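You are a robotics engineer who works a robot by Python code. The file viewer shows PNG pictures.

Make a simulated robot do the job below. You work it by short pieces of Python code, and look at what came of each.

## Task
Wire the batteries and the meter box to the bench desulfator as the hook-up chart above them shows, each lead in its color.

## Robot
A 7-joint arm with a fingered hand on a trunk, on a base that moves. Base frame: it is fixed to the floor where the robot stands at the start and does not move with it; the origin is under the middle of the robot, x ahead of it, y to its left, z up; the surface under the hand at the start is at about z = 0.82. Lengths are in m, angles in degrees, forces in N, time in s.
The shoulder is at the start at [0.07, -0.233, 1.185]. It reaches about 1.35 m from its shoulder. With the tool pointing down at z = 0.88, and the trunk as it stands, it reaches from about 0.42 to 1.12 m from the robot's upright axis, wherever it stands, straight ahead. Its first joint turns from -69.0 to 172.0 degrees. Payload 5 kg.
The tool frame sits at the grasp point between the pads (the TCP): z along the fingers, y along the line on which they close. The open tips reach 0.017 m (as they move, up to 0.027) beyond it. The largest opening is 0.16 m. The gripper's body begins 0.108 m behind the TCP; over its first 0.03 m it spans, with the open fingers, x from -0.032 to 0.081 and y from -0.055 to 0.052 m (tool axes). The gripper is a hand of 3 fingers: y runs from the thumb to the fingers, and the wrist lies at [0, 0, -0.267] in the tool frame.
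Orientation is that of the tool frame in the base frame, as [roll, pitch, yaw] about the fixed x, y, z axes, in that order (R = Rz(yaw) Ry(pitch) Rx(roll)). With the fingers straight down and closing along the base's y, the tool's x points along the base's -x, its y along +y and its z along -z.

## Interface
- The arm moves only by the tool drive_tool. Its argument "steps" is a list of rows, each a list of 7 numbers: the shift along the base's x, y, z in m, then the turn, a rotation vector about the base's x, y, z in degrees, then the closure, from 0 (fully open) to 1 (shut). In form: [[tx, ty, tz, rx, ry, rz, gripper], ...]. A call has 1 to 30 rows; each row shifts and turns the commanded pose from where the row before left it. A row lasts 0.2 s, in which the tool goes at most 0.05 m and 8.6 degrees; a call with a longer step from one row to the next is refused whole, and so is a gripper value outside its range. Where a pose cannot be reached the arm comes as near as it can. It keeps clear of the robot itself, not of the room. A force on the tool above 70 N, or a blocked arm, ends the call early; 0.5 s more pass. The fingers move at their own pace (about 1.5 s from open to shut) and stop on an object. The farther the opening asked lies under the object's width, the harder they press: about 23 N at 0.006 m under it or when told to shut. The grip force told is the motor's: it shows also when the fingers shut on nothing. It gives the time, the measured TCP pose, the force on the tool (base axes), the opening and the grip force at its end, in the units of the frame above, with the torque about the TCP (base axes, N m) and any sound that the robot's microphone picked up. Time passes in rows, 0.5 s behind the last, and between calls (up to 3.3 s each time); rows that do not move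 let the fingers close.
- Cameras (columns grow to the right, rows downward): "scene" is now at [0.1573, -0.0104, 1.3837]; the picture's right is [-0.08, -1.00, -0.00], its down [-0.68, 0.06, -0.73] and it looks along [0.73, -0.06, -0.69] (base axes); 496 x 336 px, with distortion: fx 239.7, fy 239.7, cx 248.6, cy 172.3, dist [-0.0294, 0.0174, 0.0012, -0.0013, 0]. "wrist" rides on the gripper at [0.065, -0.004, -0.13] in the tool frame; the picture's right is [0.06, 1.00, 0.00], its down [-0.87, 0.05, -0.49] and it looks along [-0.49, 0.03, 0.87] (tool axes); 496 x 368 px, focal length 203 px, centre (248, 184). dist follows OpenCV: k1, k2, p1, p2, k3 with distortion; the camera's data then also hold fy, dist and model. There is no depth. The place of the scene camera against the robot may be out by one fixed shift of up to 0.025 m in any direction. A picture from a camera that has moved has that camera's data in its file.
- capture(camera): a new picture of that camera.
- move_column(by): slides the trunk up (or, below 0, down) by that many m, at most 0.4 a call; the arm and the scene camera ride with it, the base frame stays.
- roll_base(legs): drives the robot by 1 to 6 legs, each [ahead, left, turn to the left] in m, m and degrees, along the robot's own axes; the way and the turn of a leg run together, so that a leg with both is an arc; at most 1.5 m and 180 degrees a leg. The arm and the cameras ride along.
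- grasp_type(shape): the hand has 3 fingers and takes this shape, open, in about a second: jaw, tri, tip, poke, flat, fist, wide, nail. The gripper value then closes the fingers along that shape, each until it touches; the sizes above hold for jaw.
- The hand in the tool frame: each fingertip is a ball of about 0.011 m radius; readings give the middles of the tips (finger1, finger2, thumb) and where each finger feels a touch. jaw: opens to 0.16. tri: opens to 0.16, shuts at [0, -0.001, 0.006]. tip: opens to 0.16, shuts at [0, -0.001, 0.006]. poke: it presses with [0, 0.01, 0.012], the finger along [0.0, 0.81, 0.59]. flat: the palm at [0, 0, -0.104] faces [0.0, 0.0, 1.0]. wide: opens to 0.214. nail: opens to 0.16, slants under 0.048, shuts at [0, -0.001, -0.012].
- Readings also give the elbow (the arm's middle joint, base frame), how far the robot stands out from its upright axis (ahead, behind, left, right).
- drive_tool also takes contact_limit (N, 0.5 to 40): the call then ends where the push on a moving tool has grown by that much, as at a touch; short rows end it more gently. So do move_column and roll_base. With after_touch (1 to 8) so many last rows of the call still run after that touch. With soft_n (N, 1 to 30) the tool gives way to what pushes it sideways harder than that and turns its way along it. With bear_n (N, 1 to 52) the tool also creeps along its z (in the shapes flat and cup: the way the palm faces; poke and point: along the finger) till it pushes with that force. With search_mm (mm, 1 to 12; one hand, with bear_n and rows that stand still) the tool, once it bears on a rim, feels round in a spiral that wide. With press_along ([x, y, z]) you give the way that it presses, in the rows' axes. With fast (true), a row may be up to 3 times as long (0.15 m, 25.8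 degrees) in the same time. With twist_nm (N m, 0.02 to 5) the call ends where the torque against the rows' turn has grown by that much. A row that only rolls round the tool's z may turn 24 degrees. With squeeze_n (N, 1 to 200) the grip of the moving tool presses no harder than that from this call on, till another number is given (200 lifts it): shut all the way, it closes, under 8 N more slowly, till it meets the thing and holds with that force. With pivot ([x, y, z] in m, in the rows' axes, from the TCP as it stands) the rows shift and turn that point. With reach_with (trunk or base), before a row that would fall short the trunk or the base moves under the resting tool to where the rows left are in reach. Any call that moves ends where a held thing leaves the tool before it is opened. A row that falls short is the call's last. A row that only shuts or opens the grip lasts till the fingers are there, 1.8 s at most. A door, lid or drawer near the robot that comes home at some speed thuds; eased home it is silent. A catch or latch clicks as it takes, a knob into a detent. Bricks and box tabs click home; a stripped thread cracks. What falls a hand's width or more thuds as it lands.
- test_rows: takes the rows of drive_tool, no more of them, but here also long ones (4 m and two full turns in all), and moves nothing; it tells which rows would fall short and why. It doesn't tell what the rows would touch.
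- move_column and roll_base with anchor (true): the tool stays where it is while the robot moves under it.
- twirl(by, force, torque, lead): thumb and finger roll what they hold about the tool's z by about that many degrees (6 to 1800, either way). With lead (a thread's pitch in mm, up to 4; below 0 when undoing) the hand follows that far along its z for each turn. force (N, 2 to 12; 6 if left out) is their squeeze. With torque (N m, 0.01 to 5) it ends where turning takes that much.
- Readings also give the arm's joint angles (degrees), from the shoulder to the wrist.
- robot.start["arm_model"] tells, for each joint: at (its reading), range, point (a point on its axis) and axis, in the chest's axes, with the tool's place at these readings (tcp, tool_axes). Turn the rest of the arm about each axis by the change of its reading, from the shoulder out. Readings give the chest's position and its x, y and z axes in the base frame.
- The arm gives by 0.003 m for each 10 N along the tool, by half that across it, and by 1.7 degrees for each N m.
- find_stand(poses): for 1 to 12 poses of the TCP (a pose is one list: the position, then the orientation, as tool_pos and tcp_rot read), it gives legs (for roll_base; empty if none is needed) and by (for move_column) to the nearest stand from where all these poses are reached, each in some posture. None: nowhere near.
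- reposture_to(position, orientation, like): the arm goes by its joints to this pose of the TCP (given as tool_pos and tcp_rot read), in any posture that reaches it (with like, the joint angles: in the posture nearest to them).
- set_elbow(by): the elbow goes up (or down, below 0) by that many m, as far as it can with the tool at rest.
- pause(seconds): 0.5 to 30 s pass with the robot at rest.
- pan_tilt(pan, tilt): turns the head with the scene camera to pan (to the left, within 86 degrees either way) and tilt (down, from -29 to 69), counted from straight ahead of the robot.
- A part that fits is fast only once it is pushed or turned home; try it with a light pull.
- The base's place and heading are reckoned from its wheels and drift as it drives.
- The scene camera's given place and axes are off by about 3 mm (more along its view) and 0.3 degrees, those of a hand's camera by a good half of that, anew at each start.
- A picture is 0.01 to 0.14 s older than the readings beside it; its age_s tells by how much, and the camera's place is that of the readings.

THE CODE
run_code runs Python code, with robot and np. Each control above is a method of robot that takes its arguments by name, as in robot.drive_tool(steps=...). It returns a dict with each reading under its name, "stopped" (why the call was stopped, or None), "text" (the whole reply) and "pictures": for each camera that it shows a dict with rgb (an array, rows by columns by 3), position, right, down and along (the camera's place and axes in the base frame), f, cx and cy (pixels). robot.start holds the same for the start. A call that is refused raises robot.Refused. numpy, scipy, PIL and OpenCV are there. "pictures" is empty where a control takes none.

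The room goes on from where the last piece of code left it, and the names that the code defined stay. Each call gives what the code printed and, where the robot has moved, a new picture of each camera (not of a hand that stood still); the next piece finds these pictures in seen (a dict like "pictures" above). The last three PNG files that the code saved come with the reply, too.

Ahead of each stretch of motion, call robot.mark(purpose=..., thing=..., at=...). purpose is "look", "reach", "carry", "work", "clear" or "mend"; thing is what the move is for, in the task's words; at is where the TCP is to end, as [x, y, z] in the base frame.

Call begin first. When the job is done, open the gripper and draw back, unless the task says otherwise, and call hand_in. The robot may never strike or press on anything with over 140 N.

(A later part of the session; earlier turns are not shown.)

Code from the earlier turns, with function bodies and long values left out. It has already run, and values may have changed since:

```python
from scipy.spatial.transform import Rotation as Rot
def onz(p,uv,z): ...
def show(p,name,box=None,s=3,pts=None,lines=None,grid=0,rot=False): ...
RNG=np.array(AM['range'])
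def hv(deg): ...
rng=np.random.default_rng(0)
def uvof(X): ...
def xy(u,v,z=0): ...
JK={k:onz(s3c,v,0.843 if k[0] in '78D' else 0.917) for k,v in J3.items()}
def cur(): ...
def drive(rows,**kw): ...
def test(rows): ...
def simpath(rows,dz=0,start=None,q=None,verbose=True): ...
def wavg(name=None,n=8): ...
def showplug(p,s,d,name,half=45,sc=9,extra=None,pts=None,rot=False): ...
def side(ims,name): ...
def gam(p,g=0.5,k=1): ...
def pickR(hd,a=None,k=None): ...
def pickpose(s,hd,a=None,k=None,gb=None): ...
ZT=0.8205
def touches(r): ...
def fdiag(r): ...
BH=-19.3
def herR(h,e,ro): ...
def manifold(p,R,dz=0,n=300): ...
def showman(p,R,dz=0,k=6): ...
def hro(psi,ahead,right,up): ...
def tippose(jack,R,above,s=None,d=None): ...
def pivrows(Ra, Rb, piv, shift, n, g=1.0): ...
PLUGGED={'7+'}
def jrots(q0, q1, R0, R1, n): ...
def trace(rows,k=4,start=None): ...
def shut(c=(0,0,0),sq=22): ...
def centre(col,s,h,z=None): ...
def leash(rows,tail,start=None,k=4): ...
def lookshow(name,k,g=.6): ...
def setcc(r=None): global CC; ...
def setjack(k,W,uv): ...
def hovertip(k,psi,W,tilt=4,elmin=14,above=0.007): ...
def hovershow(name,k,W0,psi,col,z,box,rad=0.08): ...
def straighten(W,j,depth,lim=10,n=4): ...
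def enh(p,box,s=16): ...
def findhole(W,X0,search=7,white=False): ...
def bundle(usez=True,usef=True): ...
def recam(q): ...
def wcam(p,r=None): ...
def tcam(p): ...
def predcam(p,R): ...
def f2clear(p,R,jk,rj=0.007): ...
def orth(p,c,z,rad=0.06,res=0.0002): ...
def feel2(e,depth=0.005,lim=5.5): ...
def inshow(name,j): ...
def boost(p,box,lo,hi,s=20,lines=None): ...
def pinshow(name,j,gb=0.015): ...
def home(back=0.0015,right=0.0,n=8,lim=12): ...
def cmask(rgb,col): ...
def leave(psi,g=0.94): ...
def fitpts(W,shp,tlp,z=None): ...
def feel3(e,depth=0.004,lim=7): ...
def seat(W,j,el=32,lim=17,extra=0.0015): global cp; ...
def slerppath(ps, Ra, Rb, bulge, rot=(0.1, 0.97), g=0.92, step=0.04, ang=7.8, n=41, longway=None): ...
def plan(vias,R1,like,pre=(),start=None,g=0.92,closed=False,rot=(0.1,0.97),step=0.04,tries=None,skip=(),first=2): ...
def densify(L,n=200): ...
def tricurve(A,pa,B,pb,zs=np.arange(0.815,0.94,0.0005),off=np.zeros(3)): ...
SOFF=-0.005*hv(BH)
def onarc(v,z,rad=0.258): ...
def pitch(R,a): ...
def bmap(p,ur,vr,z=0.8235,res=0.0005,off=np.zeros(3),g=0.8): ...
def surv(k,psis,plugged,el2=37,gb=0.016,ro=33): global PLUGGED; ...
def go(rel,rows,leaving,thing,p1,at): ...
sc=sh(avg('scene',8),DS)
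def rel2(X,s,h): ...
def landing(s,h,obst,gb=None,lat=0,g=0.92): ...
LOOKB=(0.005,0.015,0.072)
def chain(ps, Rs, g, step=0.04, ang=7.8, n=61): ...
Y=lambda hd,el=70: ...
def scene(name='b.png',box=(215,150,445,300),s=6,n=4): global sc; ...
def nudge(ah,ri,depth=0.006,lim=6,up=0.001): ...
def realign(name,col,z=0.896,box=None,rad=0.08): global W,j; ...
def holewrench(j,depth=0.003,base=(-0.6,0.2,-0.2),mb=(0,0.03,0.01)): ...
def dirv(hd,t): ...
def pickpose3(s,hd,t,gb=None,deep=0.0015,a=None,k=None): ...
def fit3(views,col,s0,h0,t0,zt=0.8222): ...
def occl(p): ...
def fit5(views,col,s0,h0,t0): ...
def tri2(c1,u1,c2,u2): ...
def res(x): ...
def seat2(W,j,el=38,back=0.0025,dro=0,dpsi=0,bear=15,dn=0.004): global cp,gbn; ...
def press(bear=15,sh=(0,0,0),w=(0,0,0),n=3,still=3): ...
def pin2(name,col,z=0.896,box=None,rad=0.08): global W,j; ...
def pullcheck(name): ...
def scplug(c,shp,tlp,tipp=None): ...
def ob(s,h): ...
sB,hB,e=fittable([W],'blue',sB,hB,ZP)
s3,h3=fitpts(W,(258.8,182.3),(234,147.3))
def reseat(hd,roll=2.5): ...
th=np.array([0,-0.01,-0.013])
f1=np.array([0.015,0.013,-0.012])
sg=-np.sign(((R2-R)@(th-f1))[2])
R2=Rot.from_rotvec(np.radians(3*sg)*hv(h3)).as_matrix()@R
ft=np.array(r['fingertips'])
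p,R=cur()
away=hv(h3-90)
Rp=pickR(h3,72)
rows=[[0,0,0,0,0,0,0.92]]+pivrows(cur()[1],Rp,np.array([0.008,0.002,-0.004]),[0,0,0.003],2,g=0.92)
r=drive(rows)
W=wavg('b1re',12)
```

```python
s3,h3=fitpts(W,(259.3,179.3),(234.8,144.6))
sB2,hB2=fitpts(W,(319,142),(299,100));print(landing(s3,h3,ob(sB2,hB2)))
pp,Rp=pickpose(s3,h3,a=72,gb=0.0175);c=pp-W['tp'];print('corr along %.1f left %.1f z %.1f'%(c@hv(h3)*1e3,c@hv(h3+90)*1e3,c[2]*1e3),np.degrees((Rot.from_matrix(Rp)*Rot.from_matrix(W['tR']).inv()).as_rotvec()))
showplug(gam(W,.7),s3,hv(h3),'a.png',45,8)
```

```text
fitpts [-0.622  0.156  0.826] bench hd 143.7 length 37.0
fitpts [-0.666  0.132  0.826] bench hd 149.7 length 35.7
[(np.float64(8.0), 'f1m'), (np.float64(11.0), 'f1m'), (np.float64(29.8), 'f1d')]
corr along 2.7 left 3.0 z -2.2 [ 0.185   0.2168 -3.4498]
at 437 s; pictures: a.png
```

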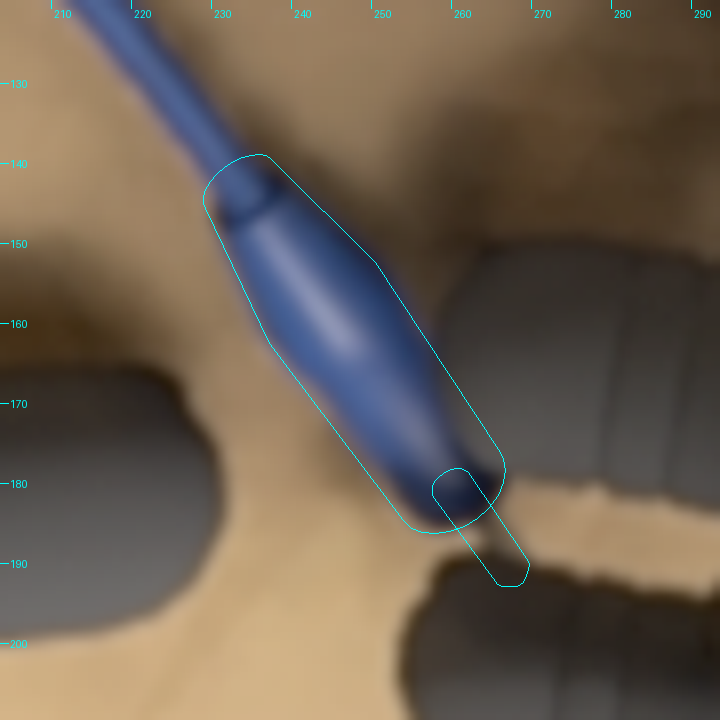

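```python
cc_=0.0015*hv(h3)+0.0025*hv(h3+90)
rows=[[float(cc_[0]),float(cc_[1]),0.0005,0,0,-3.0,0.92]]+[[0,0,-0.0015,0,0,0,0.92]]*5
r=drive(rows,contact_limit=3);fdiag(r)
r=shut()
W=wavg('b1shut4',12);side([show(gam(W,.6),None,(218,130,284,206),10,grid=5)],'a.png')
```

```text
pos [0.616, -0.348, 0.8221] rot [169.3, 14.4, -92.7] F [0.0, 0.6, 1.8] M [-0.02, -0.05, -0.01] open 0.0131 gf 0.0 q [42.9, 86.6, -82.2, 81.5, -62.2, 16.3, -94.8] STOP: stopped in row 6: the force on the tool changed by as much as was asked; the commanded pose now lies on the row's line, as far along as the tool got
    fingertips: [[0.0148, 0.0171, -0.0112], [-0.0159, 0.0164, -0.012], [-0.0003, -0.0182, -0.0138]]
    touch: [-, -, [0.0071, -0.0197, -0.0022]]
    joints allow a turn about the tool's z of: [270.0, -70.0]
    stopped in row 6: the force on the tool changed by as much as was asked; the commanded pose now lies on the row's line, as far along as the tool got
    f1 z 0.8322 
    f2 z 0.8404 
    th z 0.8320 ('touch rel', array([-0.0009, -0.0042, -0.0132]), 'z 0.8189')
pos [0.6141, -0.3473, 0.8212] rot [169.2, 14.2, -92.7] F [-0.8, -0.6, 3.5] M [-0.05, 0.01, -0.02] open 0.0 gf 21.7 q [42.7, 86.4, -82.2, 81.4, -62.1, 16.2, -94.7] STOP: None
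    mean force: [0.11, 0.11, 2.44]
    fingertips: [[0.0148, 0.0117, -0.013], [-0.0152, 0.0033, -0.016], [0.0002, -0.0092, -0.0148]]
    touch: [[0.013, 0.0045, -0.0082], -, [0.0051, -0.0017, -0.0084]]
    joints allow a turn about the tool's z of: [270.0, -70.0]
    f1 z 0.8321 ('touch rel', array([ 0.0063,  0.0029, -0.0054]), 'z 0.8266')
    f2 z 0.8408 
    th z 0.8336 ('touch rel', array([-0.0087, -0.0031, -0.0059]), 'z 0.8276')
GAP 0.0209
at 441 s; pictures: scene, wrist, a.png
```

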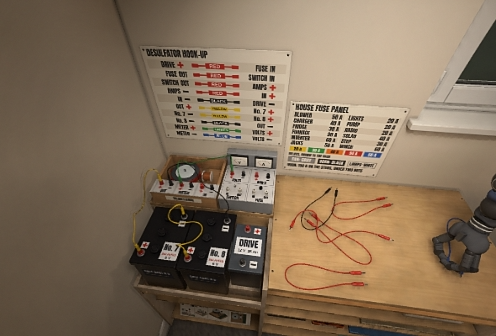

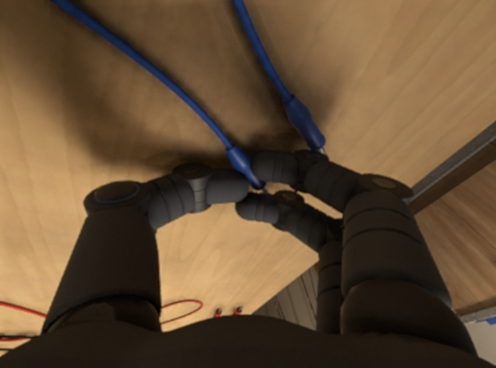

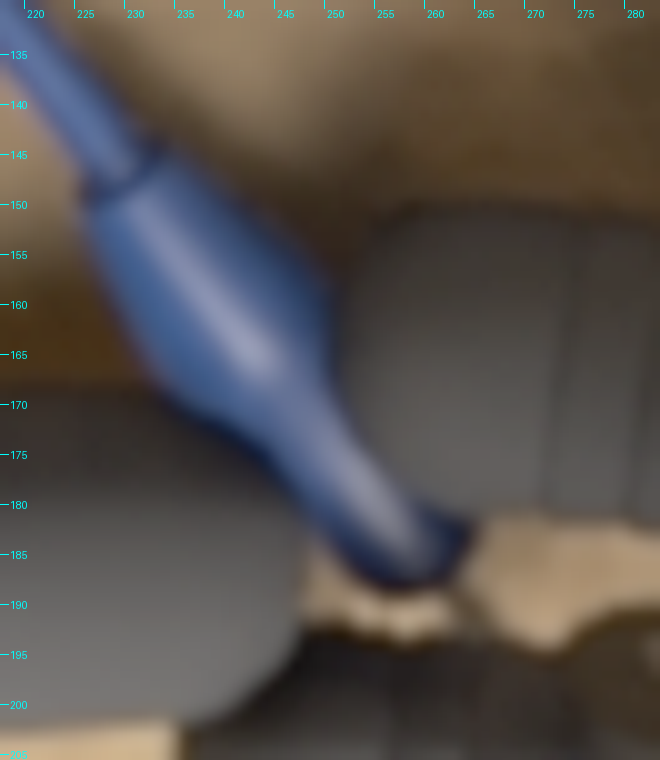

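```python
p,R=cur()
ps=[p+[0,0,0.02],xy(-0.615,0.17,1.0),xy(-0.58,0.17,1.25),xy(-0.48,0.16,1.385),xy(-0.28,0.14,1.41),xy(-0.10,0.13,1.40)]
for Rs in ([R,Y(148),Y(158),Y(172),Y(190),Y(205)],[R,Y(148,75),Y(160,80),Y(175,85),Y(195,85),Y(210,85)]):
    rows=chain(ps,Rs,1.0,0.045);q,w=simpath(rows,verbose=False);print(len(rows),np.round(q),w);test(rows)
```

```text
23 [-29. 144.  35. 123. -69.  51. -85.] (np.float64(0.051740496020933266), np.float64(0.0))
23 every row is in reach
fingertips at the last pose, as now bent (base frame): [[0.767, 0.139, 1.389], [0.747, 0.162, 1.399], [0.765, 0.165, 1.391]]
23 [-23. 138.  36. 131. -63.  38. -81.] (np.float64(7.604257221325531e-16), np.float64(3.651393029712466))
23 every row is in reach
fingertips at the last pose, as now bent (base frame): [[0.765, 0.139, 1.391], [0.742, 0.16, 1.396], [0.761, 0.165, 1.393]]
at 441 s; pictures: scene, wrist
```

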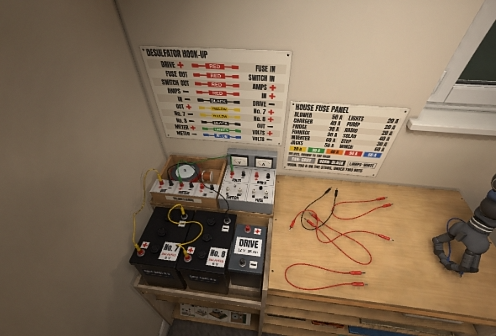

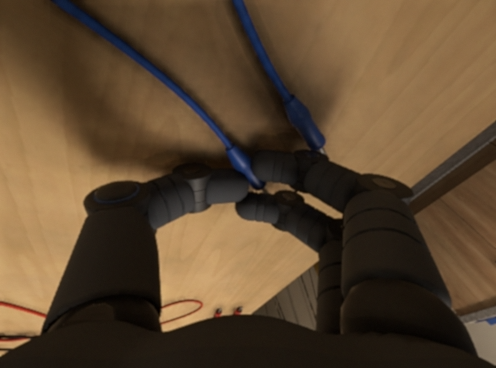

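```python
Z=lambda ps_,el,ro=34:herR(ps_+BH,el,ro)
ps=[p,p+[0,0,0.02],xy(-0.615,0.17,1.0),xy(-0.59,0.18,1.22),xy(-0.49,0.17,1.35),xy(-0.29,0.14,1.36),xy(-0.11,0.11,1.35)]
for Rs in ([R,R,Z(-36,100),Z(-35,75),Z(-25,60),Z(-5,52),Z(15,50)],[R,R,Z(-36,100),Z(-30,82),Z(-15,70),Z(5,65),Z(25,65)],[R,R,Z(-36,95),Z(-40,65),Z(-35,48),Z(-15,40),Z(5,38)]):
    rows=chain(ps,Rs,1.0,0.045);q,w=simpath(rows,verbose=False);print(len(rows),np.round(q),w);test(rows)
showman(ps[-1],Z(15,50),k=8)
```

```text
23 [ -6. 132.  25. 144. -56. -15. -50.] (np.float64(0.2804708037537651), np.float64(0.0))
23 would fall short: row 15, 16, 17, 18, 19, 20, 21, 22, 23 (row 15: joint 4 at its end (1 is at the shoulder); short by 0.005 m and 1.0 degrees; the last pose is in reach with the trunk moved by -0.25 m; with reach_with the robot looks for a place from which the rows are in reach)
fingertips at the last pose, as now bent (base frame): [[0.728, 0.136, 1.362], [0.713, 0.161, 1.352], [0.728, 0.162, 1.363]]
23 [ -8. 129.  26. 144. -53.   4. -68.] (np.float64(0.1272583161420061), np.float64(0.0))
23 would fall short: row 18, 19, 20, 21, 22, 23 (row 18: joint 4 at its end (1 is at the shoulder); short by 0.044 m and 4.0 degrees; the last pose is in reach with the trunk moved by -0.15 m; with reach_with the robot looks for a place from which the rows are in reach)
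fingertips at the last pose, as now bent (base frame): [[0.735, 0.136, 1.363], [0.713, 0.158, 1.357], [0.731, 0.161, 1.364]]
23 [-17. 146.  34. 144. -71. -30. -15.] (np.float64(0.38001259952782646), np.float64(0.0))
23 would fall short: row 14, 15, 16, 17, 18, 19, 20, 21, 22, 23 (row 14: joint 4, 5 at its end (1 is at the shoulder); short by 0.022 m and 3.0 degrees; the last pose is in reach with the trunk moved by -0.35 m; with reach_with the robot looks for a place from which the rows are in reach)
fingertips at the last pose, as now bent (base frame): [[0.722, 0.138, 1.361], [0.714, 0.165, 1.347], [0.727, 0.163, 1.362]]
  none
at 441 s; pictures: scene, wrist
```

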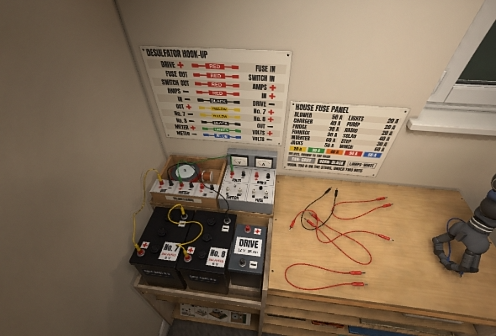

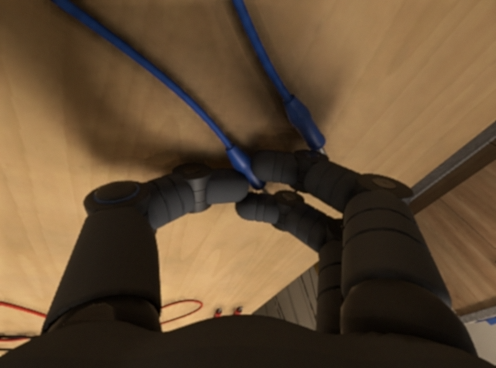

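```python
k='V-';psi=27+BH
surv(k,[21,27,33],PLUGGED,el2=42)
Ri=herR(psi,21,33);pj=tippose(JK[k],Ri,0.006);pl=pj+hro(psi,*LOOKB);print(uvof(pl))
ps=[p,p+[0,0,0.02],xy(-0.615,0.17,1.0),xy(-0.58,0.18,1.25),xy(-0.48,0.19,1.385),xy(-0.28,0.17,1.41),xy(-0.085,0.12,1.40)]
for Rs in ([R,R,Y(148),Y(158),Y(172),Y(190),Y(205)],[R,R,Y(150),Y(170),Y(190),Y(210),Y(225)],[R,R,Y(150,65),Y(170,60),Y(190,60),Y(210,60),Y(225,60)]):
    ra=chain(ps,Rs,1.0,0.045);q,w=simpath(ra,verbose=False);print(len(ra),np.round(q),w)
    rb=chain([ps[-1],xy(-0.06,0.16,1.30),xy(-0.0,0.24,1.17),xy(0.08,0.36,1.07),pl],[Rs[-1],Z(35,100),Z(32,70),Z(28,35),Ri],1.0,0.04)
    q,w=simpath(ra+rb,verbose=False);print(np.round(q),w);test(ra+rb)
showman(ps[-1],Y(225),k=8)
```

```text
V- 21 | entry boxes:3(f2p) FUI:6(f2p) V+plug:11(thm) | home V+plug:4(thm) boxes:6(f2m) A+:12(f1m) | open boxes:0(f2m) V+plug:1(thm)
V- 27 | entry boxes:3(f2p) fuse:6(f2p) FUI:9(f2p) | home boxes:6(f2m) V+plug:7(thm) A+:10(f1m) | open boxes:0(f2m) V+plug:4(thm)
V- 33 | entry boxes:3(f2p) fuse:4(f2p) A+:10(f1m) | home boxes:6(f2m) A+:9(f1m) V+plug:11(thm) | open boxes:0(f2m) A+:6(f1m)
[0.1542 0.4671 1.0152]
24 [-28. 145.  38. 123. -69.  53. -83.] (np.float64(0.05163213243780132), np.float64(0.0))
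[ -66.  147.   21.  108.   32.  -61. -120.] (np.float64(0.3231710424757789), np.float64(0.0))
21 would fall short: row 19, 20, 21 (row 19: joint 1, 2 at its end (1 is at the shoulder); short by 0.038 m and 5.0 degrees; another posture of the arm reaches the last pose; with reach_with the robot looks for a place from which the rows are in reach)
fingertips at the last pose, as now bent (base frame): [[1.15, 0.266, 1.024], [1.137, 0.288, 1.006], [1.145, 0.291, 1.024]]
24 [ -30.  147.   41.  124.  -74.   50. -102.] (np.float64(0.06984317109995943), np.float64(0.0))
[ -66.  147.   21.  108.   32.  -61. -120.] (np.float64(0.3231710390059739), np.float64(0.0))
21 would fall short: row 19, 20, 21 (row 19: joint 1, 2 at its end (1 is at the shoulder); short by 0.038 m and 5.0 degrees; another posture of the arm reaches the last pose; with reach_with the robot looks for a place from which the rows are in reach)
fingertips at the last pose, as now bent (base frame): [[1.15, 0.266, 1.024], [1.137, 0.288, 1.006], [1.144, 0.291, 1.024]]
24 [ 147.   26. -142.  119.  -79.   56. -109.] (np.float64(0.7248484307411625), np.float64(0.0))
[  75.   44. -117.  104.   24.  -52. -152.] (np.float64(0.7248484307411625), np.float64(0.0))
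21 would fall short: row 11, 12, 19, 20, 21 (row 11: joint 2, 5 at its end (1 is at the shoulder); short by 0.043 m and 3.0 degrees; another posture of the arm reaches the last pose; with reach_with the robot looks for a place from which the rows are in reach)
fingertips at the last pose, as now bent (base frame): [[1.15, 0.266, 1.024], [1.137, 0.288, 1.006], [1.145, 0.291, 1.024]]
    [ -36.  142.   51.  124.  -84.   47. -103.] elbow [-0.4   0.06  1.85]
    [ 144.   38. -130.  124.  -84.   47. -103.] elbow [-0.4   0.06  1.85]
    [ 155.   28. -147.  125.  -65.   51. -101.] elbow [-0.35 -0.01  1.93]
at 441 s; pictures: scene, wrist
```

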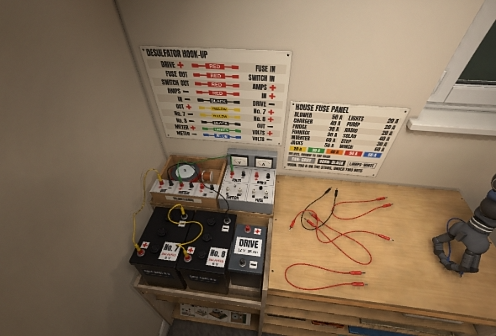

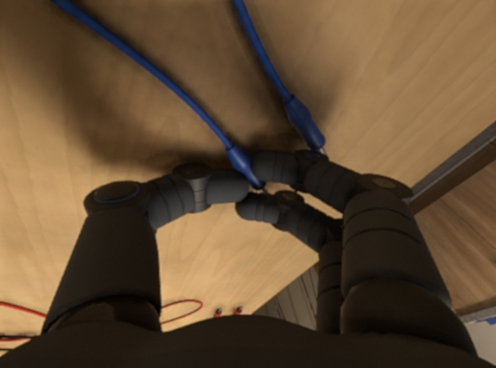

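```python
out=[]
import itertools,time
t0_=time.time()
for (u1,u2,u3),v1,(h1,h2,h3_),el in itertools.product([(-0.58,-0.48,-0.38),(-0.54,-0.42,-0.33)],(0.17,0.26),[(150,170,190),(175,200,210),(200,220,220)],(70,85)):
    ps=[p,p+[0,0,0.02],xy(u1,v1,1.0),xy(u2,v1+0.02,1.25),xy(u3,v1,1.375),xy(-0.22,0.16,1.40),xy(-0.085,0.12,1.40)]
    Rs=[R,R,Y(h1,el),Y(h2,el),Y(h3_,el),Y(210,el),Y(210,el)]
    ra=chain(ps,Rs,1.0,0.045);q,w=simpath(ra,verbose=False);print((u1,v1,h1,el),len(ra),np.round(q),np.round(w,3))
print(time.time()-t0_)
```

```text
(-0.58, 0.17, 150, 70) 22 [ 148.   38. -135.  123.  -77.   51.  -89.] [0.578 0.   ]
(-0.58, 0.17, 150, 85) 22 [-22. 139.  39. 131. -64.  40. -80.] [0.    8.144]
(-0.58, 0.17, 175, 70) 23 [ 148.   38. -135.  123.  -77.   51.  -89.] [0.434 0.   ]
(-0.58, 0.17, 175, 85) 23 [-22. 139.  39. 131. -64.  40. -80.] [0.    8.135]
(-0.58, 0.17, 200, 70) 26 [ 148.   38. -135.  123.  -77.   51.  -89.] [0.425 0.   ]
(-0.58, 0.17, 200, 85) 26 [-22. 139.  39. 131. -64.  40. -80.] [0.    8.131]
(-0.58, 0.26, 150, 70) 23 [ 148.   38. -135.  123.  -77.   51.  -89.] [0.314 0.   ]
(-0.58, 0.26, 150, 85) 23 [ 149.   47. -128.  131.  -76.   39.  -81.] [0.322 0.   ]
(-0.58, 0.26, 175, 70) 24 [ 148.   38. -135.  123.  -77.   51.  -89.] [0.307 0.   ]
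(-0.58, 0.26, 175, 85) 24 [ 149.   47. -128.  131.  -76.   39.  -81.] [0.305 0.   ]
(-0.58, 0.26, 200, 70) 27 [ 148.   38. -135.  123.  -77.   51.  -89.] [0.297 0.   ]
(-0.58, 0.26, 200, 85) 27 [ 149.   47. -128.  131.  -76.   39.  -81.] [0.293 0.   ]
(-0.54, 0.17, 150, 70) 22 [ 148.   38. -135.  123.  -77.   51.  -89.] [0.367 0.   ]
(-0.54, 0.17, 150, 85) 22 [-22. 139.  39. 131. -64.  40. -80.] [0.    2.237]
(-0.54, 0.17, 175, 70) 22 [ 148.   38. -135.  123.  -77.   51.  -89.] [0.284 0.   ]
(-0.54, 0.17, 175, 85) 22 [-22. 139.  39. 131. -64.  40. -80.] [0. 0.]
(-0.54, 0.17, 200, 70) 25 [ 148.   38. -135.  123.  -77.   51.  -89.] [0.275 0.   ]
(-0.54, 0.17, 200, 85) 25 [-22. 139.  39. 131. -64.  40. -80.] [0.    0.073]
(-0.54, 0.26, 150, 70) 23 [ 148.   38. -135.  123.  -77.   51.  -89.] [0.22 0.  ]
(-0.54, 0.26, 150, 85) 23 [ 149.   47. -128.  131.  -76.   39.  -81.] [0.193 0.   ]
(-0.54, 0.26, 175, 70) 23 [ 148.   38. -135.  123.  -77.   51.  -89.] [0.221 0.   ]
(-0.54, 0.26, 175, 85) 23 [ 149.   47. -128.  131.  -76.   39.  -81.] [0.183 0.   ]
(-0.54, 0.26, 200, 70) 26 [ 148.   38. -135.  123.  -77.   51.  -89.] [0.213 0.   ]
(-0.54, 0.26, 200, 85) 26 [ 149.   47. -128.  131.  -76.   39.  -81.] [0.164 0.   ]
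2.4904978275299072
at 441 s; pictures: none, as the robot has not moved
```

```python
def mkA(x):
    ps=[p,p+[0,0,0.02],xy(x[0],x[1],1.0),xy(x[2],x[3],1.22),xy(x[4],x[5],1.35),xy(-0.22,x[6],1.385),xy(-0.085,0.13,1.39)]
    Rs=[R,R,Z(x[7],x[8]),Z(x[9],x[10]),Z(x[11],x[12]),Z(x[13],x[14]),Z(x[15],x[16])]
    return ps,Rs
lo=np.array([-0.62,0.17,-0.58,0.17,-0.5,0.17,0.14,-45,75,-45,45,-40,45,-30,50,0,80]);hi=np.array([-0.55,0.28,-0.47,0.36,-0.38,0.38,0.36,0,108,20,100,30,100,40,105,45,110])
def evA(x):
    ps,Rs=mkA(x);ra=chain(ps,Rs,1.0,0.045,n=31);q,w=simpath(ra,verbose=False)
    return -300*w[0]+min(w[1],8)-0.6*len(ra)-(20 if q[1]>85 else 0),q,w,len(ra)
t0_=time.time();pop=[]
while time.time()-t0_<25:
    x=rng.uniform(lo,hi);pop.append((evA(x),x))
pop.sort(key=lambda a:-a[0][0]);print(len(pop))
while time.time()-t0_<55:
    x=np.clip(pop[rng.integers(4)][1]+rng.normal(size=len(lo))*(hi-lo)*0.12,lo,hi);pop.append((evA(x),x));pop.sort(key=lambda a:-a[0][0])
for e_,x in pop[:3]:print(round(e_[0],1),np.round(e_[1]),np.round(e_[2],3),e_[3],np.round(x,2).tolist())
```

```text
183
-25.2 [-21. 137.  38. 134. -62.  34. -70.] [ 0.    10.136] 22 [-0.58, 0.19, -0.51, 0.17, -0.38, 0.22, 0.14, -24.75, 92.57, -29.64, 86.43, -4.32, 95.03, -1.33, 99.59, 19.95, 89.13]
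-25.2 [-21. 137.  38. 134. -62.  34. -64.] [ 0.    10.185] 22 [-0.57, 0.17, -0.5, 0.17, -0.4, 0.24, 0.19, -28.73, 98.26, -20.13, 87.08, 10.37, 88.54, 3.12, 100.34, 14.27, 89.53]
-25.2 [-22. 138.  38. 132. -62.  37. -68.] [0.  9.4] 22 [-0.59, 0.2, -0.52, 0.17, -0.39, 0.21, 0.16, -34.64, 94.68, -22.98, 90.43, 4.2, 100.0, 7.19, 99.9, 16.98, 92.34]
at 441 s; pictures: none, as the robot has not moved
```

```python
def good(pos,R_):
    q,el=manifold(pos,R_,n=120)
    if len(q)==0:return '-'
    m=np.minimum(q-RNG[:,0],RNG[:,1]-q)[:,:6].min(1);ok=(q[:,1]<85)&(q[:,2]<0)
    if not ok.any():return 'x'
    i=np.argmax(np.where(ok,m,-9));return '%d(j1 %d..%d)'%(m[i],q[ok,0].min(),q[ok,0].max())
for pos in [(-0.56,0.2,1.05),(-0.52,0.2,1.22),(-0.52,0.33,1.22),(-0.42,0.2,1.33),(-0.42,0.36,1.33),(-0.28,0.2,1.35),(-0.28,0.36,1.35)]:
    print(pos,[(ps_,el,good(xy(*pos),Z(ps_,el))) for ps_,el in((-30,110),(-30,85),(-30,60),(-30,40),(20,110),(20,70))])
```

```text
(-0.56, 0.2, 1.05) [(-30, 110, 'x'), (-30, 85, 'x'), (-30, 60, 'x'), (-30, 40, 'x'), (20, 110, 'x'), (20, 70, 'x')]
(-0.52, 0.2, 1.22) [(-30, 110, 'x'), (-30, 85, 'x'), (-30, 60, 'x'), (-30, 40, 'x'), (20, 110, 'x'), (20, 70, 'x')]
(-0.52, 0.33, 1.22) [(-30, 110, 'x'), (-30, 85, 'x'), (-30, 60, 'x'), (-30, 40, 'x'), (20, 110, 'x'), (20, 70, 'x')]
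(-0.42, 0.2, 1.33) [(-30, 110, 'x'), (-30, 85, 'x'), (-30, 60, 'x'), (-30, 40, '-'), (20, 110, 'x'), (20, 70, 'x')]
(-0.42, 0.36, 1.33) [(-30, 110, 'x'), (-30, 85, 'x'), (-30, 60, 'x'), (-30, 40, 'x'), (20, 110, 'x'), (20, 70, 'x')]
(-0.28, 0.2, 1.35) [(-30, 110, 'x'), (-30, 85, 'x'), (-30, 60, 'x'), (-30, 40, '-'), (20, 110, 'x'), (20, 70, 'x')]
(-0.28, 0.36, 1.35) [(-30, 110, 'x'), (-30, 85, '2(j1 144..148)'), (-30, 60, '0(j1 146..150)'), (-30, 40, 'x'), (20, 110, 'x'), (20, 70, '6(j1 135..156)')]
at 441 s; pictures: none, as the robot has not moved
```

```python
Sx=scene('b.png',(270,170,496,310),5,12)
for nm_,px in dict(R2loop=(366,264),R2r=(372,256),R2l=(350,255),R1tip=(367,273),R1sh=(362,272.5),R1tail=(351,272.5),R1a=(325,268),R1top=(302,263),R1left=(286,274),R4tip=(395,240),R4tail=(380,235),R4low=(327,242)).items():print(nm_,np.round(uvof(onz(sc,px,ZT+.002)+SOFF),3))
for pos in [(-0.5,0.12,0.95),(-0.45,0.12,1.02),(-0.38,0.12,1.08),(-0.3,0.12,1.15),(-0.2,0.12,1.22),(-0.05,0.12,1.22),(0.1,0.13,1.22)]:
    print(pos,[(ps_,el,good(xy(*pos),Z(ps_,el))) for ps_,el in((-30,110),(-30,85),(20,110),(20,85),(60,110),(60,85))])
```

```text
noise 0.7165792016614352
R2loop [-0.338  0.127  0.822]
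R2r [-0.367  0.162  0.822]
R2l [-0.286  0.156  0.822]
R1tip [-0.335  0.094  0.822]
R1sh [-0.318  0.094  0.822]
R1tail [-0.279  0.089  0.822]
R1a [-0.189  0.094  0.822]
R1top [-0.108  0.103  0.822]
R1left [-0.051  0.056  0.822]
R4tip [-0.473  0.241  0.822]
R4tail [-0.42   0.257  0.823]
R4low [-0.206  0.2    0.822]
(-0.5, 0.12, 0.95) [(-30, 110, 'x'), (-30, 85, 'x'), (20, 110, '2(j1 110..117)'), (20, 85, 'x'), (60, 110, '1(j1 105..115)'), (60, 85, 'x')]
(-0.45, 0.12, 1.02) [(-30, 110, 'x'), (-30, 85, 'x'), (20, 110, 'x'), (20, 85, 'x'), (60, 110, 'x'), (60, 85, 'x')]
(-0.38, 0.12, 1.08) [(-30, 110, 'x'), (-30, 85, 'x'), (20, 110, 'x'), (20, 85, 'x'), (60, 110, 'x'), (60, 85, 'x')]
(-0.3, 0.12, 1.15) [(-30, 110, '0(j1 142..142)'), (-30, 85, '0(j1 144..144)'), (20, 110, '0(j1 133..135)'), (20, 85, 'x'), (60, 110, '0(j1 132..133)'), (60, 85, 'x')]
(-0.2, 0.12, 1.22) [(-30, 110, '6(j1 123..144)'), (-30, 85, '1(j1 130..147)'), (20, 110, '6(j1 129..139)'), (20, 85, '1(j1 127..148)'), (60, 110, '3(j1 131..139)'), (60, 85, '2(j1 136..149)')]
(-0.05, 0.12, 1.22) [(-30, 110, '15(j1 97..138)'), (-30, 85, '5(j1 113..142)'), (20, 110, '10(j1 113..136)'), (20, 85, '4(j1 110..143)'), (60, 110, '12(j1 119..137)'), (60, 85, '4(j1 107..143)')]
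(0.1, 0.13, 1.22) [(-30, 110, '22(j1 92..135)'), (-30, 85, '14(j1 108..142)'), (20, 110, '19(j1 107..135)'), (20, 85, '13(j1 105..142)'), (60, 110, '16(j1 114..137)'), (60, 85, '13(j1 102..141)')]
at 441 s; pictures: b.png
```

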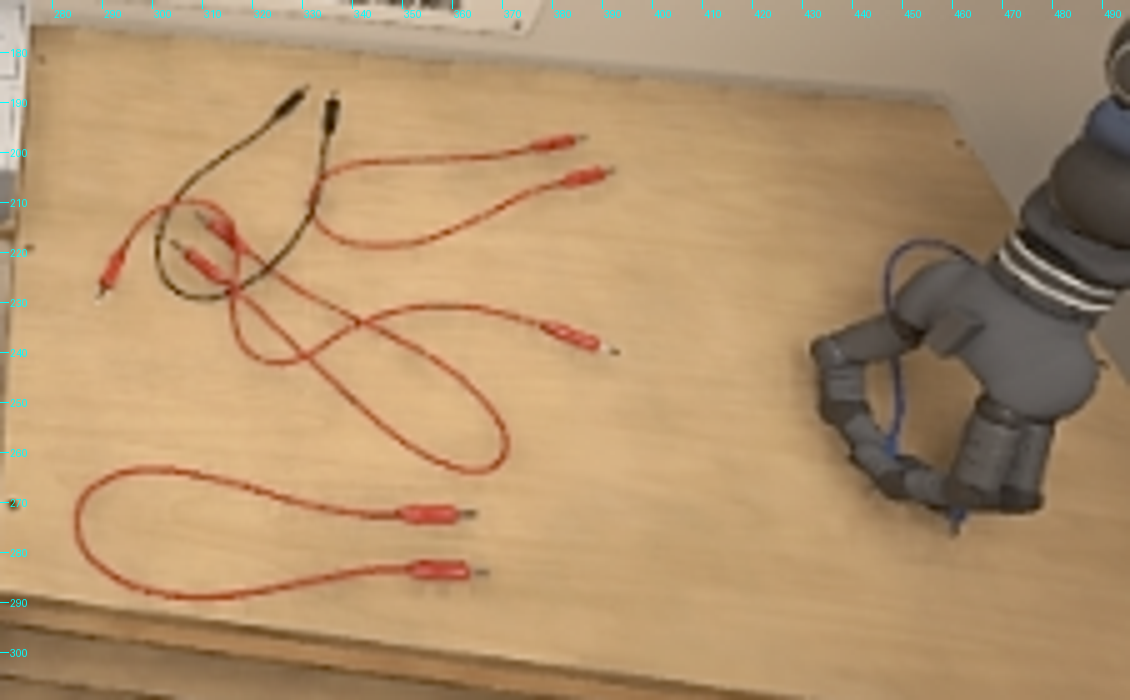

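```python
def mkA(x):
    ps=[p,p+[0,0,0.02],xy(-0.54,0.13,x[0]),xy(-0.38,0.113,x[1]),xy(-0.18,0.11,x[2]),xy(0.0,0.112,x[3]),xy(0.11,0.125,1.22)]
    Rs=[R,R,Y(x[4],x[5]),Y(x[6],x[7]),Y(x[8],x[9]),Y(x[10],x[11]),Y(x[12],x[13])]
    return ps,Rs
lo=np.array([0.89,0.93,1.02,1.12,120,50,120,45,130,50,150,60,185,80]);hi=np.array([0.97,1.08,1.18,1.22,175,80,210,80,220,85,220,95,220,110])
def evA(x):
    ps,Rs=mkA(x);ra=chain(ps,Rs,1.0,0.045,n=31);q,w=simpath(ra,verbose=False)
    return -300*w[0]+min(w[1],8)-0.6*len(ra)-(20 if q[1]>85 else 0)+10*(x[1]+x[2]-2),q,w,len(ra)
t0_=time.time();pop=[]
while time.time()-t0_<20:
    x=rng.uniform(lo,hi);pop.append((evA(x),x))
pop.sort(key=lambda a:-a[0][0]);print(len(pop))
while time.time()-t0_<45:
    x=np.clip(pop[rng.integers(4)][1]+rng.normal(size=len(lo))*(hi-lo)*0.12,lo,hi);pop.append((evA(x),x));pop.sort(key=lambda a:-a[0][0])
for e_,x in pop[:3]:print(round(e_[0],1),np.round(e_[1]),np.round(e_[2],3),e_[3],np.round(x,2).tolist())
ps,Rs=mkA(pop[0][1]);ra=chain(ps,Rs,1.0,0.045);simpath(ra)
rb=chain([ps[-1],xy(0.135,0.24,1.17),xy(0.15,0.38,1.08),pl],[Rs[-1],Z(28,65),Z(27,32),Ri],1.0,0.04);q,w=simpath(ra+rb,verbose=False);print(np.round(q),w);test(ra);test(ra+rb)
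```

```text
124
-5.5 [ 121.   31. -120.  122.  -63.   26.  -42.] [0.    7.301] 22 [0.89, 0.94, 1.09, 1.21, 128.05, 69.2, 135.85, 80.0, 137.54, 50.0, 161.95, 70.13, 185.43, 80.0]
-5.7 [ 123.   30. -121.  125.  -63.   19.  -45.] [0.    7.915] 23 [0.89, 0.95, 1.07, 1.19, 133.66, 69.21, 133.28, 80.0, 135.45, 50.0, 163.16, 69.83, 192.29, 86.38]
-5.7 [ 123.   30. -120.  125.  -63.   19.  -41.] [0.    7.713] 23 [0.89, 0.97, 1.07, 1.2, 138.08, 68.04, 132.89, 80.0, 132.8, 50.0, 161.4, 70.59, 188.07, 86.82]
   [ 44.  87. -82.  82. -64.  16. -94.] 0.0 20
   [ 44.  90. -81.  88. -63.  18. -85.] 0.0 21
   [ 43.  92. -80.  94. -60.  18. -74.] 0.0 24
   [ 43.  94. -79. 102. -57.  15. -64.] 0.0 27
   [ 43.  95. -77. 109. -57.   8. -59.] 0.0 27
   [ 43.  93. -75. 115. -60.   1. -56.] 0.0 24
   [ 44.  91. -72. 119. -65.  -3. -54.] 0.0 19
   [ 46.  88. -70. 121. -70.  -1. -52.] 0.0 14
   [ 49.  86. -69. 121. -73.   5. -50.] 0.0 11
   [ 53.  84. -70. 120. -75.  13. -49.] 0.0 9
   [ 58.  82. -72. 118. -76.  21. -47.] 0.0 8
   [ 63.  81. -74. 118. -76.  27. -45.] 0.0 8
   [ 69.  78. -78. 118. -76.  31. -42.] 0.0 8
   [ 77.  75. -83. 120. -76.  32. -38.] 0.0 8
   [ 86.  71. -90. 122. -77.  31. -35.] 0.0 7
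   [ 97.  65. -98. 124. -76.  30. -32.] 0.0 8
   [ 106.   58. -106.  125.  -74.   29.  -30.] 0.0 10
   [ 113.   51. -112.  126.  -71.   28.  -30.] 0.0 13
   [ 117.   45. -116.  125.  -68.   27.  -32.] 0.0 16
   [ 119.   39. -118.  124.  -66.   27.  -36.] 0.0 18
   [ 120.   33. -119.  122.  -64.   26.  -40.] 0.0 20
   [ 121.   31. -120.  122.  -63.   26.  -42.] 0.0 21
[  77.   43. -120.  104.   25.  -52. -149.] (np.float64(9.208879482304077e-16), np.float64(7.297913040502763))
22 every row is in reach
fingertips at the last pose, as now bent (base frame): [[0.823, 0.337, 1.23], [0.811, 0.365, 1.237], [0.829, 0.362, 1.232]]
18 every row is in reach
fingertips at the last pose, as now bent (base frame): [[1.15, 0.266, 1.024], [1.137, 0.288, 1.007], [1.145, 0.291, 1.024]]
at 441 s; pictures: scene, wrist
```

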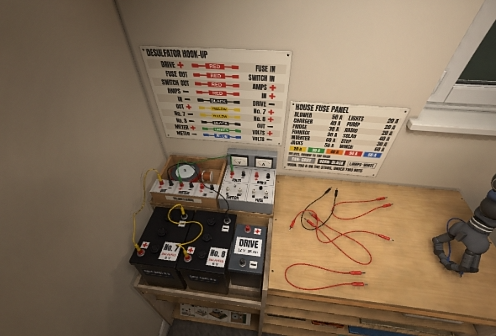

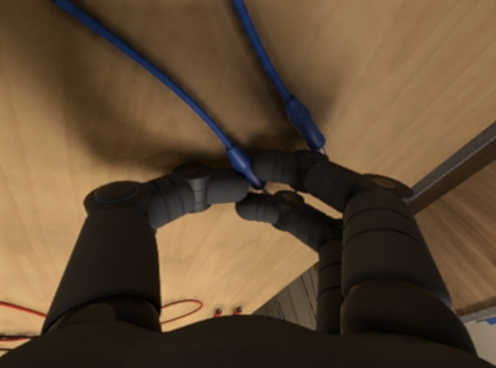

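```python
x=[0.895,0.955,1.07,1.19,136,70,134,68,138,54,162,68,188,84]
ps,Rs=mkA(x);ra=chain(ps,Rs,1.0,0.042);q,w=simpath(ra,verbose=False);print(len(ra),np.round(q),w)
rb=chain([ps[-1],xy(0.135,0.24,1.17),xy(0.15,0.38,1.08),pl],[Rs[-1],Z(28,65),Z(27,32),Ri],1.0,0.04);test(ra+rb);trace(ra,3)
assert w[0]<1e-3 and q[1]<60
robot.mark(purpose="carry", thing="blue lead's plug to VOLTS−", at=list(map(float,pj)))
r=drive([[0,0,0.006,0,0,0,1.0],[ra[0][0],ra[0][1],ra[0][2]-0.006,*ra[0][3:]]])
ft=np.array(r['fingertips']);print('GAP %.4f'%(ft[0,1]-ft[2,1]))
if ft[0,1]-ft[2,1]<0.0235 and r['gripper_force']>18 and touches(r)[0] is not None and touches(r)[2] is not None:
    r=drive(ra[1:15])
Sx=scene('b.png',(270,170,496,310),5,8)
```

```text
23 [ 122.   30. -120.  124.  -63.   22.  -42.] (np.float64(8.036955978691546e-16), np.float64(7.50467461684751))
19 every row is in reach
fingertips at the last pose, as now bent (base frame): [[1.15, 0.266, 1.024], [1.137, 0.288, 1.006], [1.145, 0.291, 1.024]]
   2 [-0.56  0.14  0.89] head 138 el 70 roll -144
   5 [-0.45  0.12  0.93] head 133 el 69 roll -144
   8 [-0.33  0.11  0.98] head 134 el 65 roll -144
   11 [-0.22  0.11  1.04] head 136 el 56 roll -144
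   14 [-0.12  0.11  1.11] head 143 el 56 roll -144
   17 [-0.02  0.11  1.18] head 159 el 66 roll -144
   20 [0.07 0.12 1.21] head 175 el 78 roll -147
   22 [0.11 0.13 1.22] head 188 el 84 roll -144
pos [0.6169, -0.3477, 0.8409] rot [169.2, 14.4, -92.7] F [0.6, 0.0, -0.8] M [0.0, 0.01, 0.0] open 0.0 gf 9.8 q [43.5, 87.6, -81.3, 82.7, -63.7, 16.2, -94.7] STOP: None
    fingertips: [[0.0143, 0.0116, -0.0118], [-0.0146, 0.0049, -0.0136], [0.0006, -0.0099, -0.0139]]
    touch: [[0.0112, 0.005, -0.0084], -, [0.0047, -0.0036, -0.0077]]
    joints allow a turn about the tool's z of: [260.0, -70.0]
GAP 0.0215
noise 0.6905097296661039
at 442 s; pictures: scene, wrist, b.png
```

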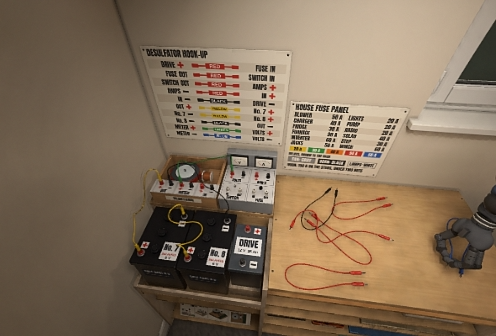

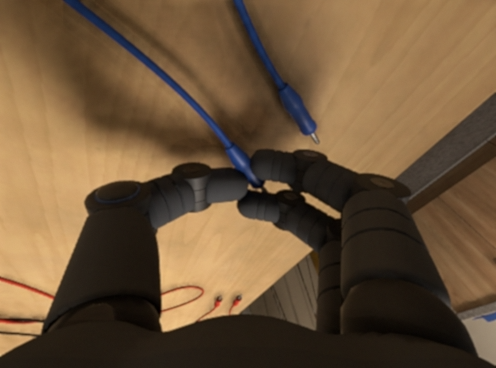

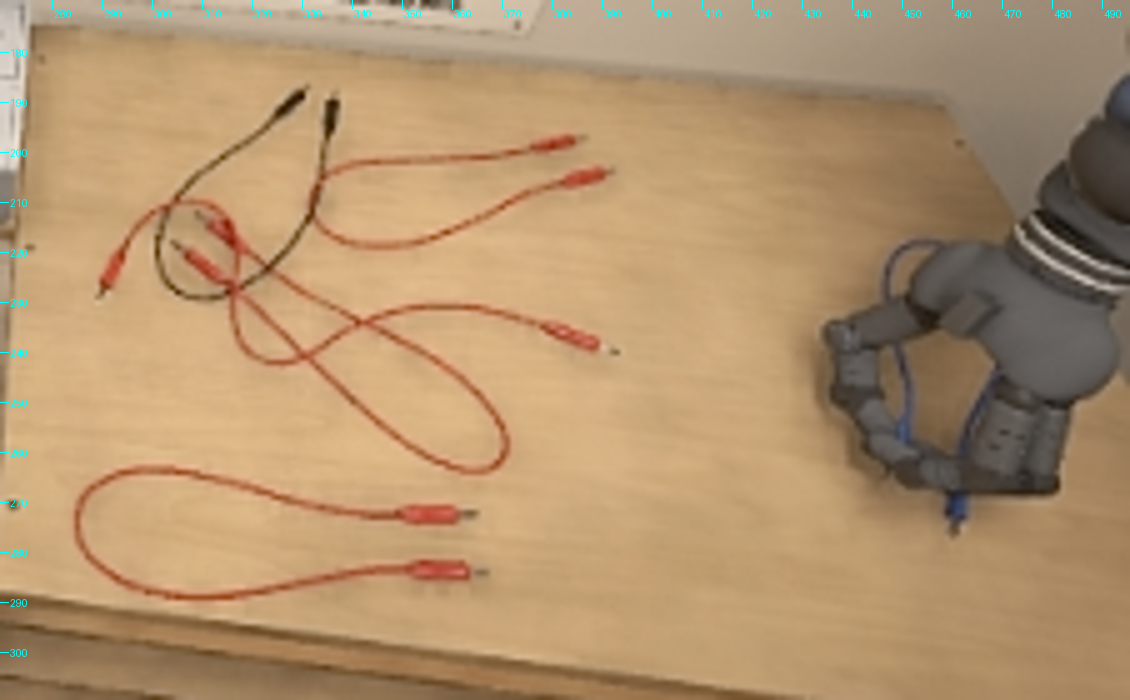

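```python
r=drive([[0,0,0,0,0,0,1.0]]*2,squeeze_n=22)
W=wavg('b1up',12);side([show(gam(W,.6),None,(218,130,284,206),10,grid=5)],'a.png')
```

```text
pos [0.6156, -0.3491, 0.8403] rot [169.1, 14.5, -92.6] F [-1.5, 1.1, -1.4] M [0.0, -0.03, 0.0] open 0.0 gf 10.3 q [43.5, 87.7, -81.3, 82.8, -63.7, 16.2, -94.7] STOP: None
    mean force: [0.02, -0.26, -0.15]
    fingertips: [[0.0143, 0.0116, -0.0118], [-0.0146, 0.0049, -0.0136], [0.0006, -0.0099, -0.0139]]
    touch: [[0.0113, 0.0053, -0.0074], -, [0.0049, -0.0027, -0.0081]]
    joints allow a turn about the tool's z of: [260.0, -70.0]
at 442 s; pictures: scene, wrist, a.png
```

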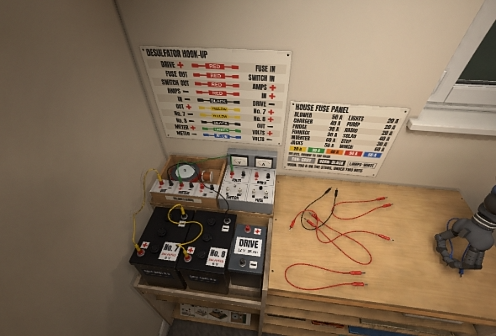

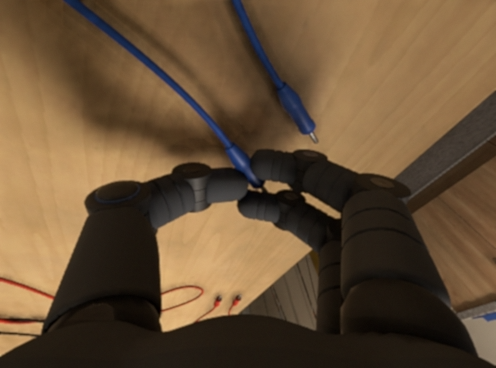

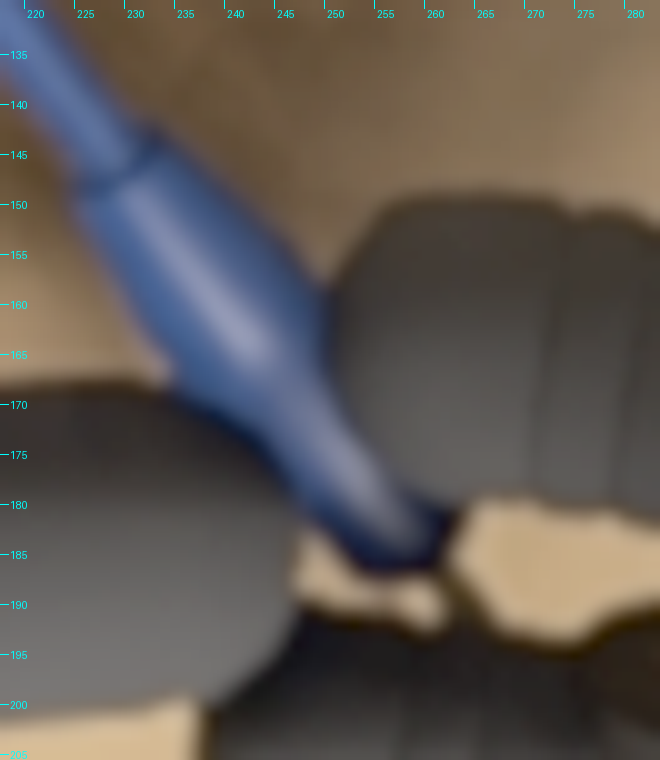

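```python
r=drive([[0,0,0,0,0,0,1.0]]*3,squeeze_n=200);print(r['text'])
W=wavg('b1up',12);side([show(gam(W,.6),None,(218,130,284,206),10,grid=5)],'a.png')
```

```text
pos [0.6157, -0.3491, 0.8402] rot [169.1, 14.5, -92.6] F [-0.5, 0.0, -0.4] M [-0.01, -0.01, -0.01] open 0.0 gf 10.2 q [43.5, 87.7, -81.3, 82.8, -63.7, 16.2, -94.7] STOP: None
    mean force: [-0.15, -0.07, -0.01]
    fingertips: [[0.0143, 0.0116, -0.0118], [-0.0146, 0.0049, -0.0136], [0.0006, -0.0099, -0.0139]]
    touch: [[0.0107, 0.0049, -0.0079], -, [0.0043, -0.0024, -0.0082]]
    joints allow a turn about the tool's z of: [260.0, -70.0]
clock: 442.9
tool_pos: [0.6157, -0.3491, 0.8402]
tcp_rot: [169.1, 14.5, -92.6]
ft_force: [-0.5, 0.0, -0.4]
mean force: [-0.15, -0.07, -0.01]
moment: [-0.01, -0.01, -0.01]
opening: 0.0
gripper_force: 10.2
shape: nail
fingertips: [[0.0143, 0.0116, -0.0118], [-0.0146, 0.0049, -0.0136], [0.0006, -0.0099, -0.0139]]
touch: [[0.0107, 0.0049, -0.0079], -, [0.0043, -0.0024, -0.0082]]
joint angles: [43.5, 87.7, -81.3, 82.8, -63.7, 16.2, -94.7]
elbow: [0.3483, -0.3289, 1.4511]
joints allow a turn about the tool's z of: [260.0, -70.0]
trunk travel left (down, up): [-0.881, 0.059]
robot x, y, heading: [0.228, 0.4598, -0.1]
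stands out: [0.506, 0.28, 0.28, 0.935]
chest position: [0.2338, 0.451, 1.4919]
chest axes: [[1.0, 0.0013, -0.002], [-0.0013, 1.0, 0.0071], [0.002, -0.0071, 1.0]]
head pan, tilt: [-12.0, 44.0]
at 443 s; pictures: scene, wrist, a.png
```

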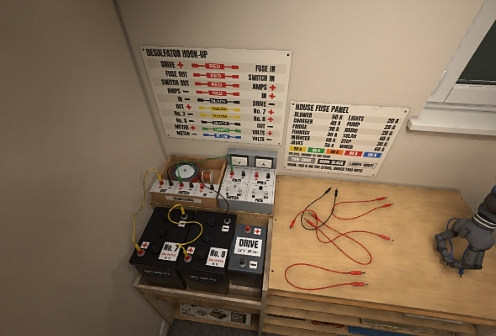

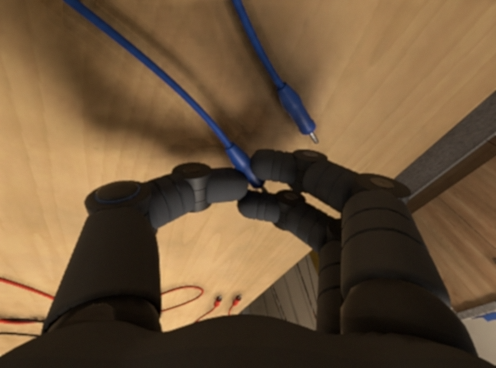

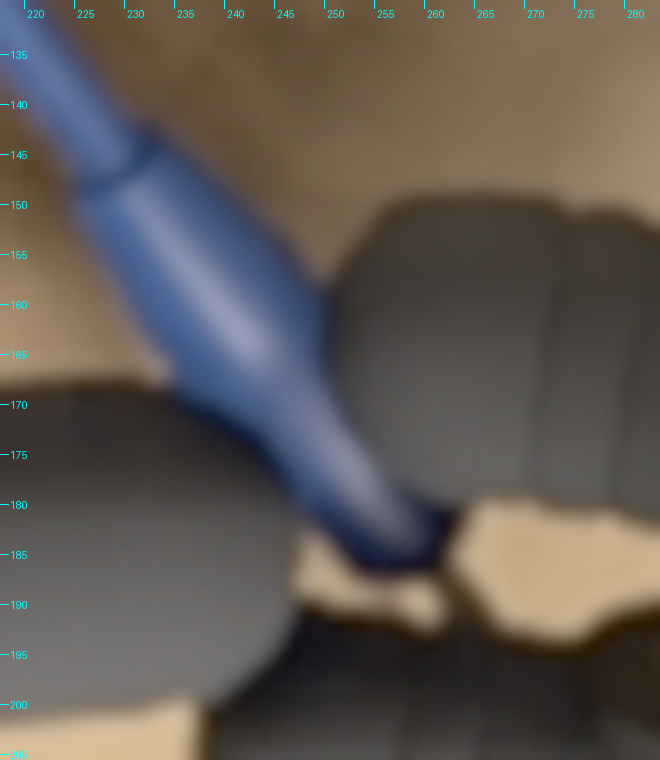

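```python
r=drive(ra[1:16],squeeze_n=22)
Sx=scene('b.png',(250,150,496,310),5,8)
```

```text
pos [0.7422, 0.1767, 1.1352] rot [159.7, 25.4, -92.5] F [0.1, -0.5, 0.3] M [-0.01, -0.01, 0.01] open 0.0 gf 9.5 q [73.5, 66.7, -74.0, 123.0, -84.1, 25.3, -34.7] STOP: None
    fingertips: [[0.0147, 0.0109, -0.0108], [-0.0148, 0.0037, -0.0141], [0.0002, -0.009, -0.0139]]
    touch: [[0.0119, 0.0051, -0.0078], -, [0.0042, -0.0025, -0.0076]]
    joints allow a turn about the tool's z of: [200.0, -130.0]
noise 0.7399550556319043
at 448 s; pictures: scene, wrist, b.png
```

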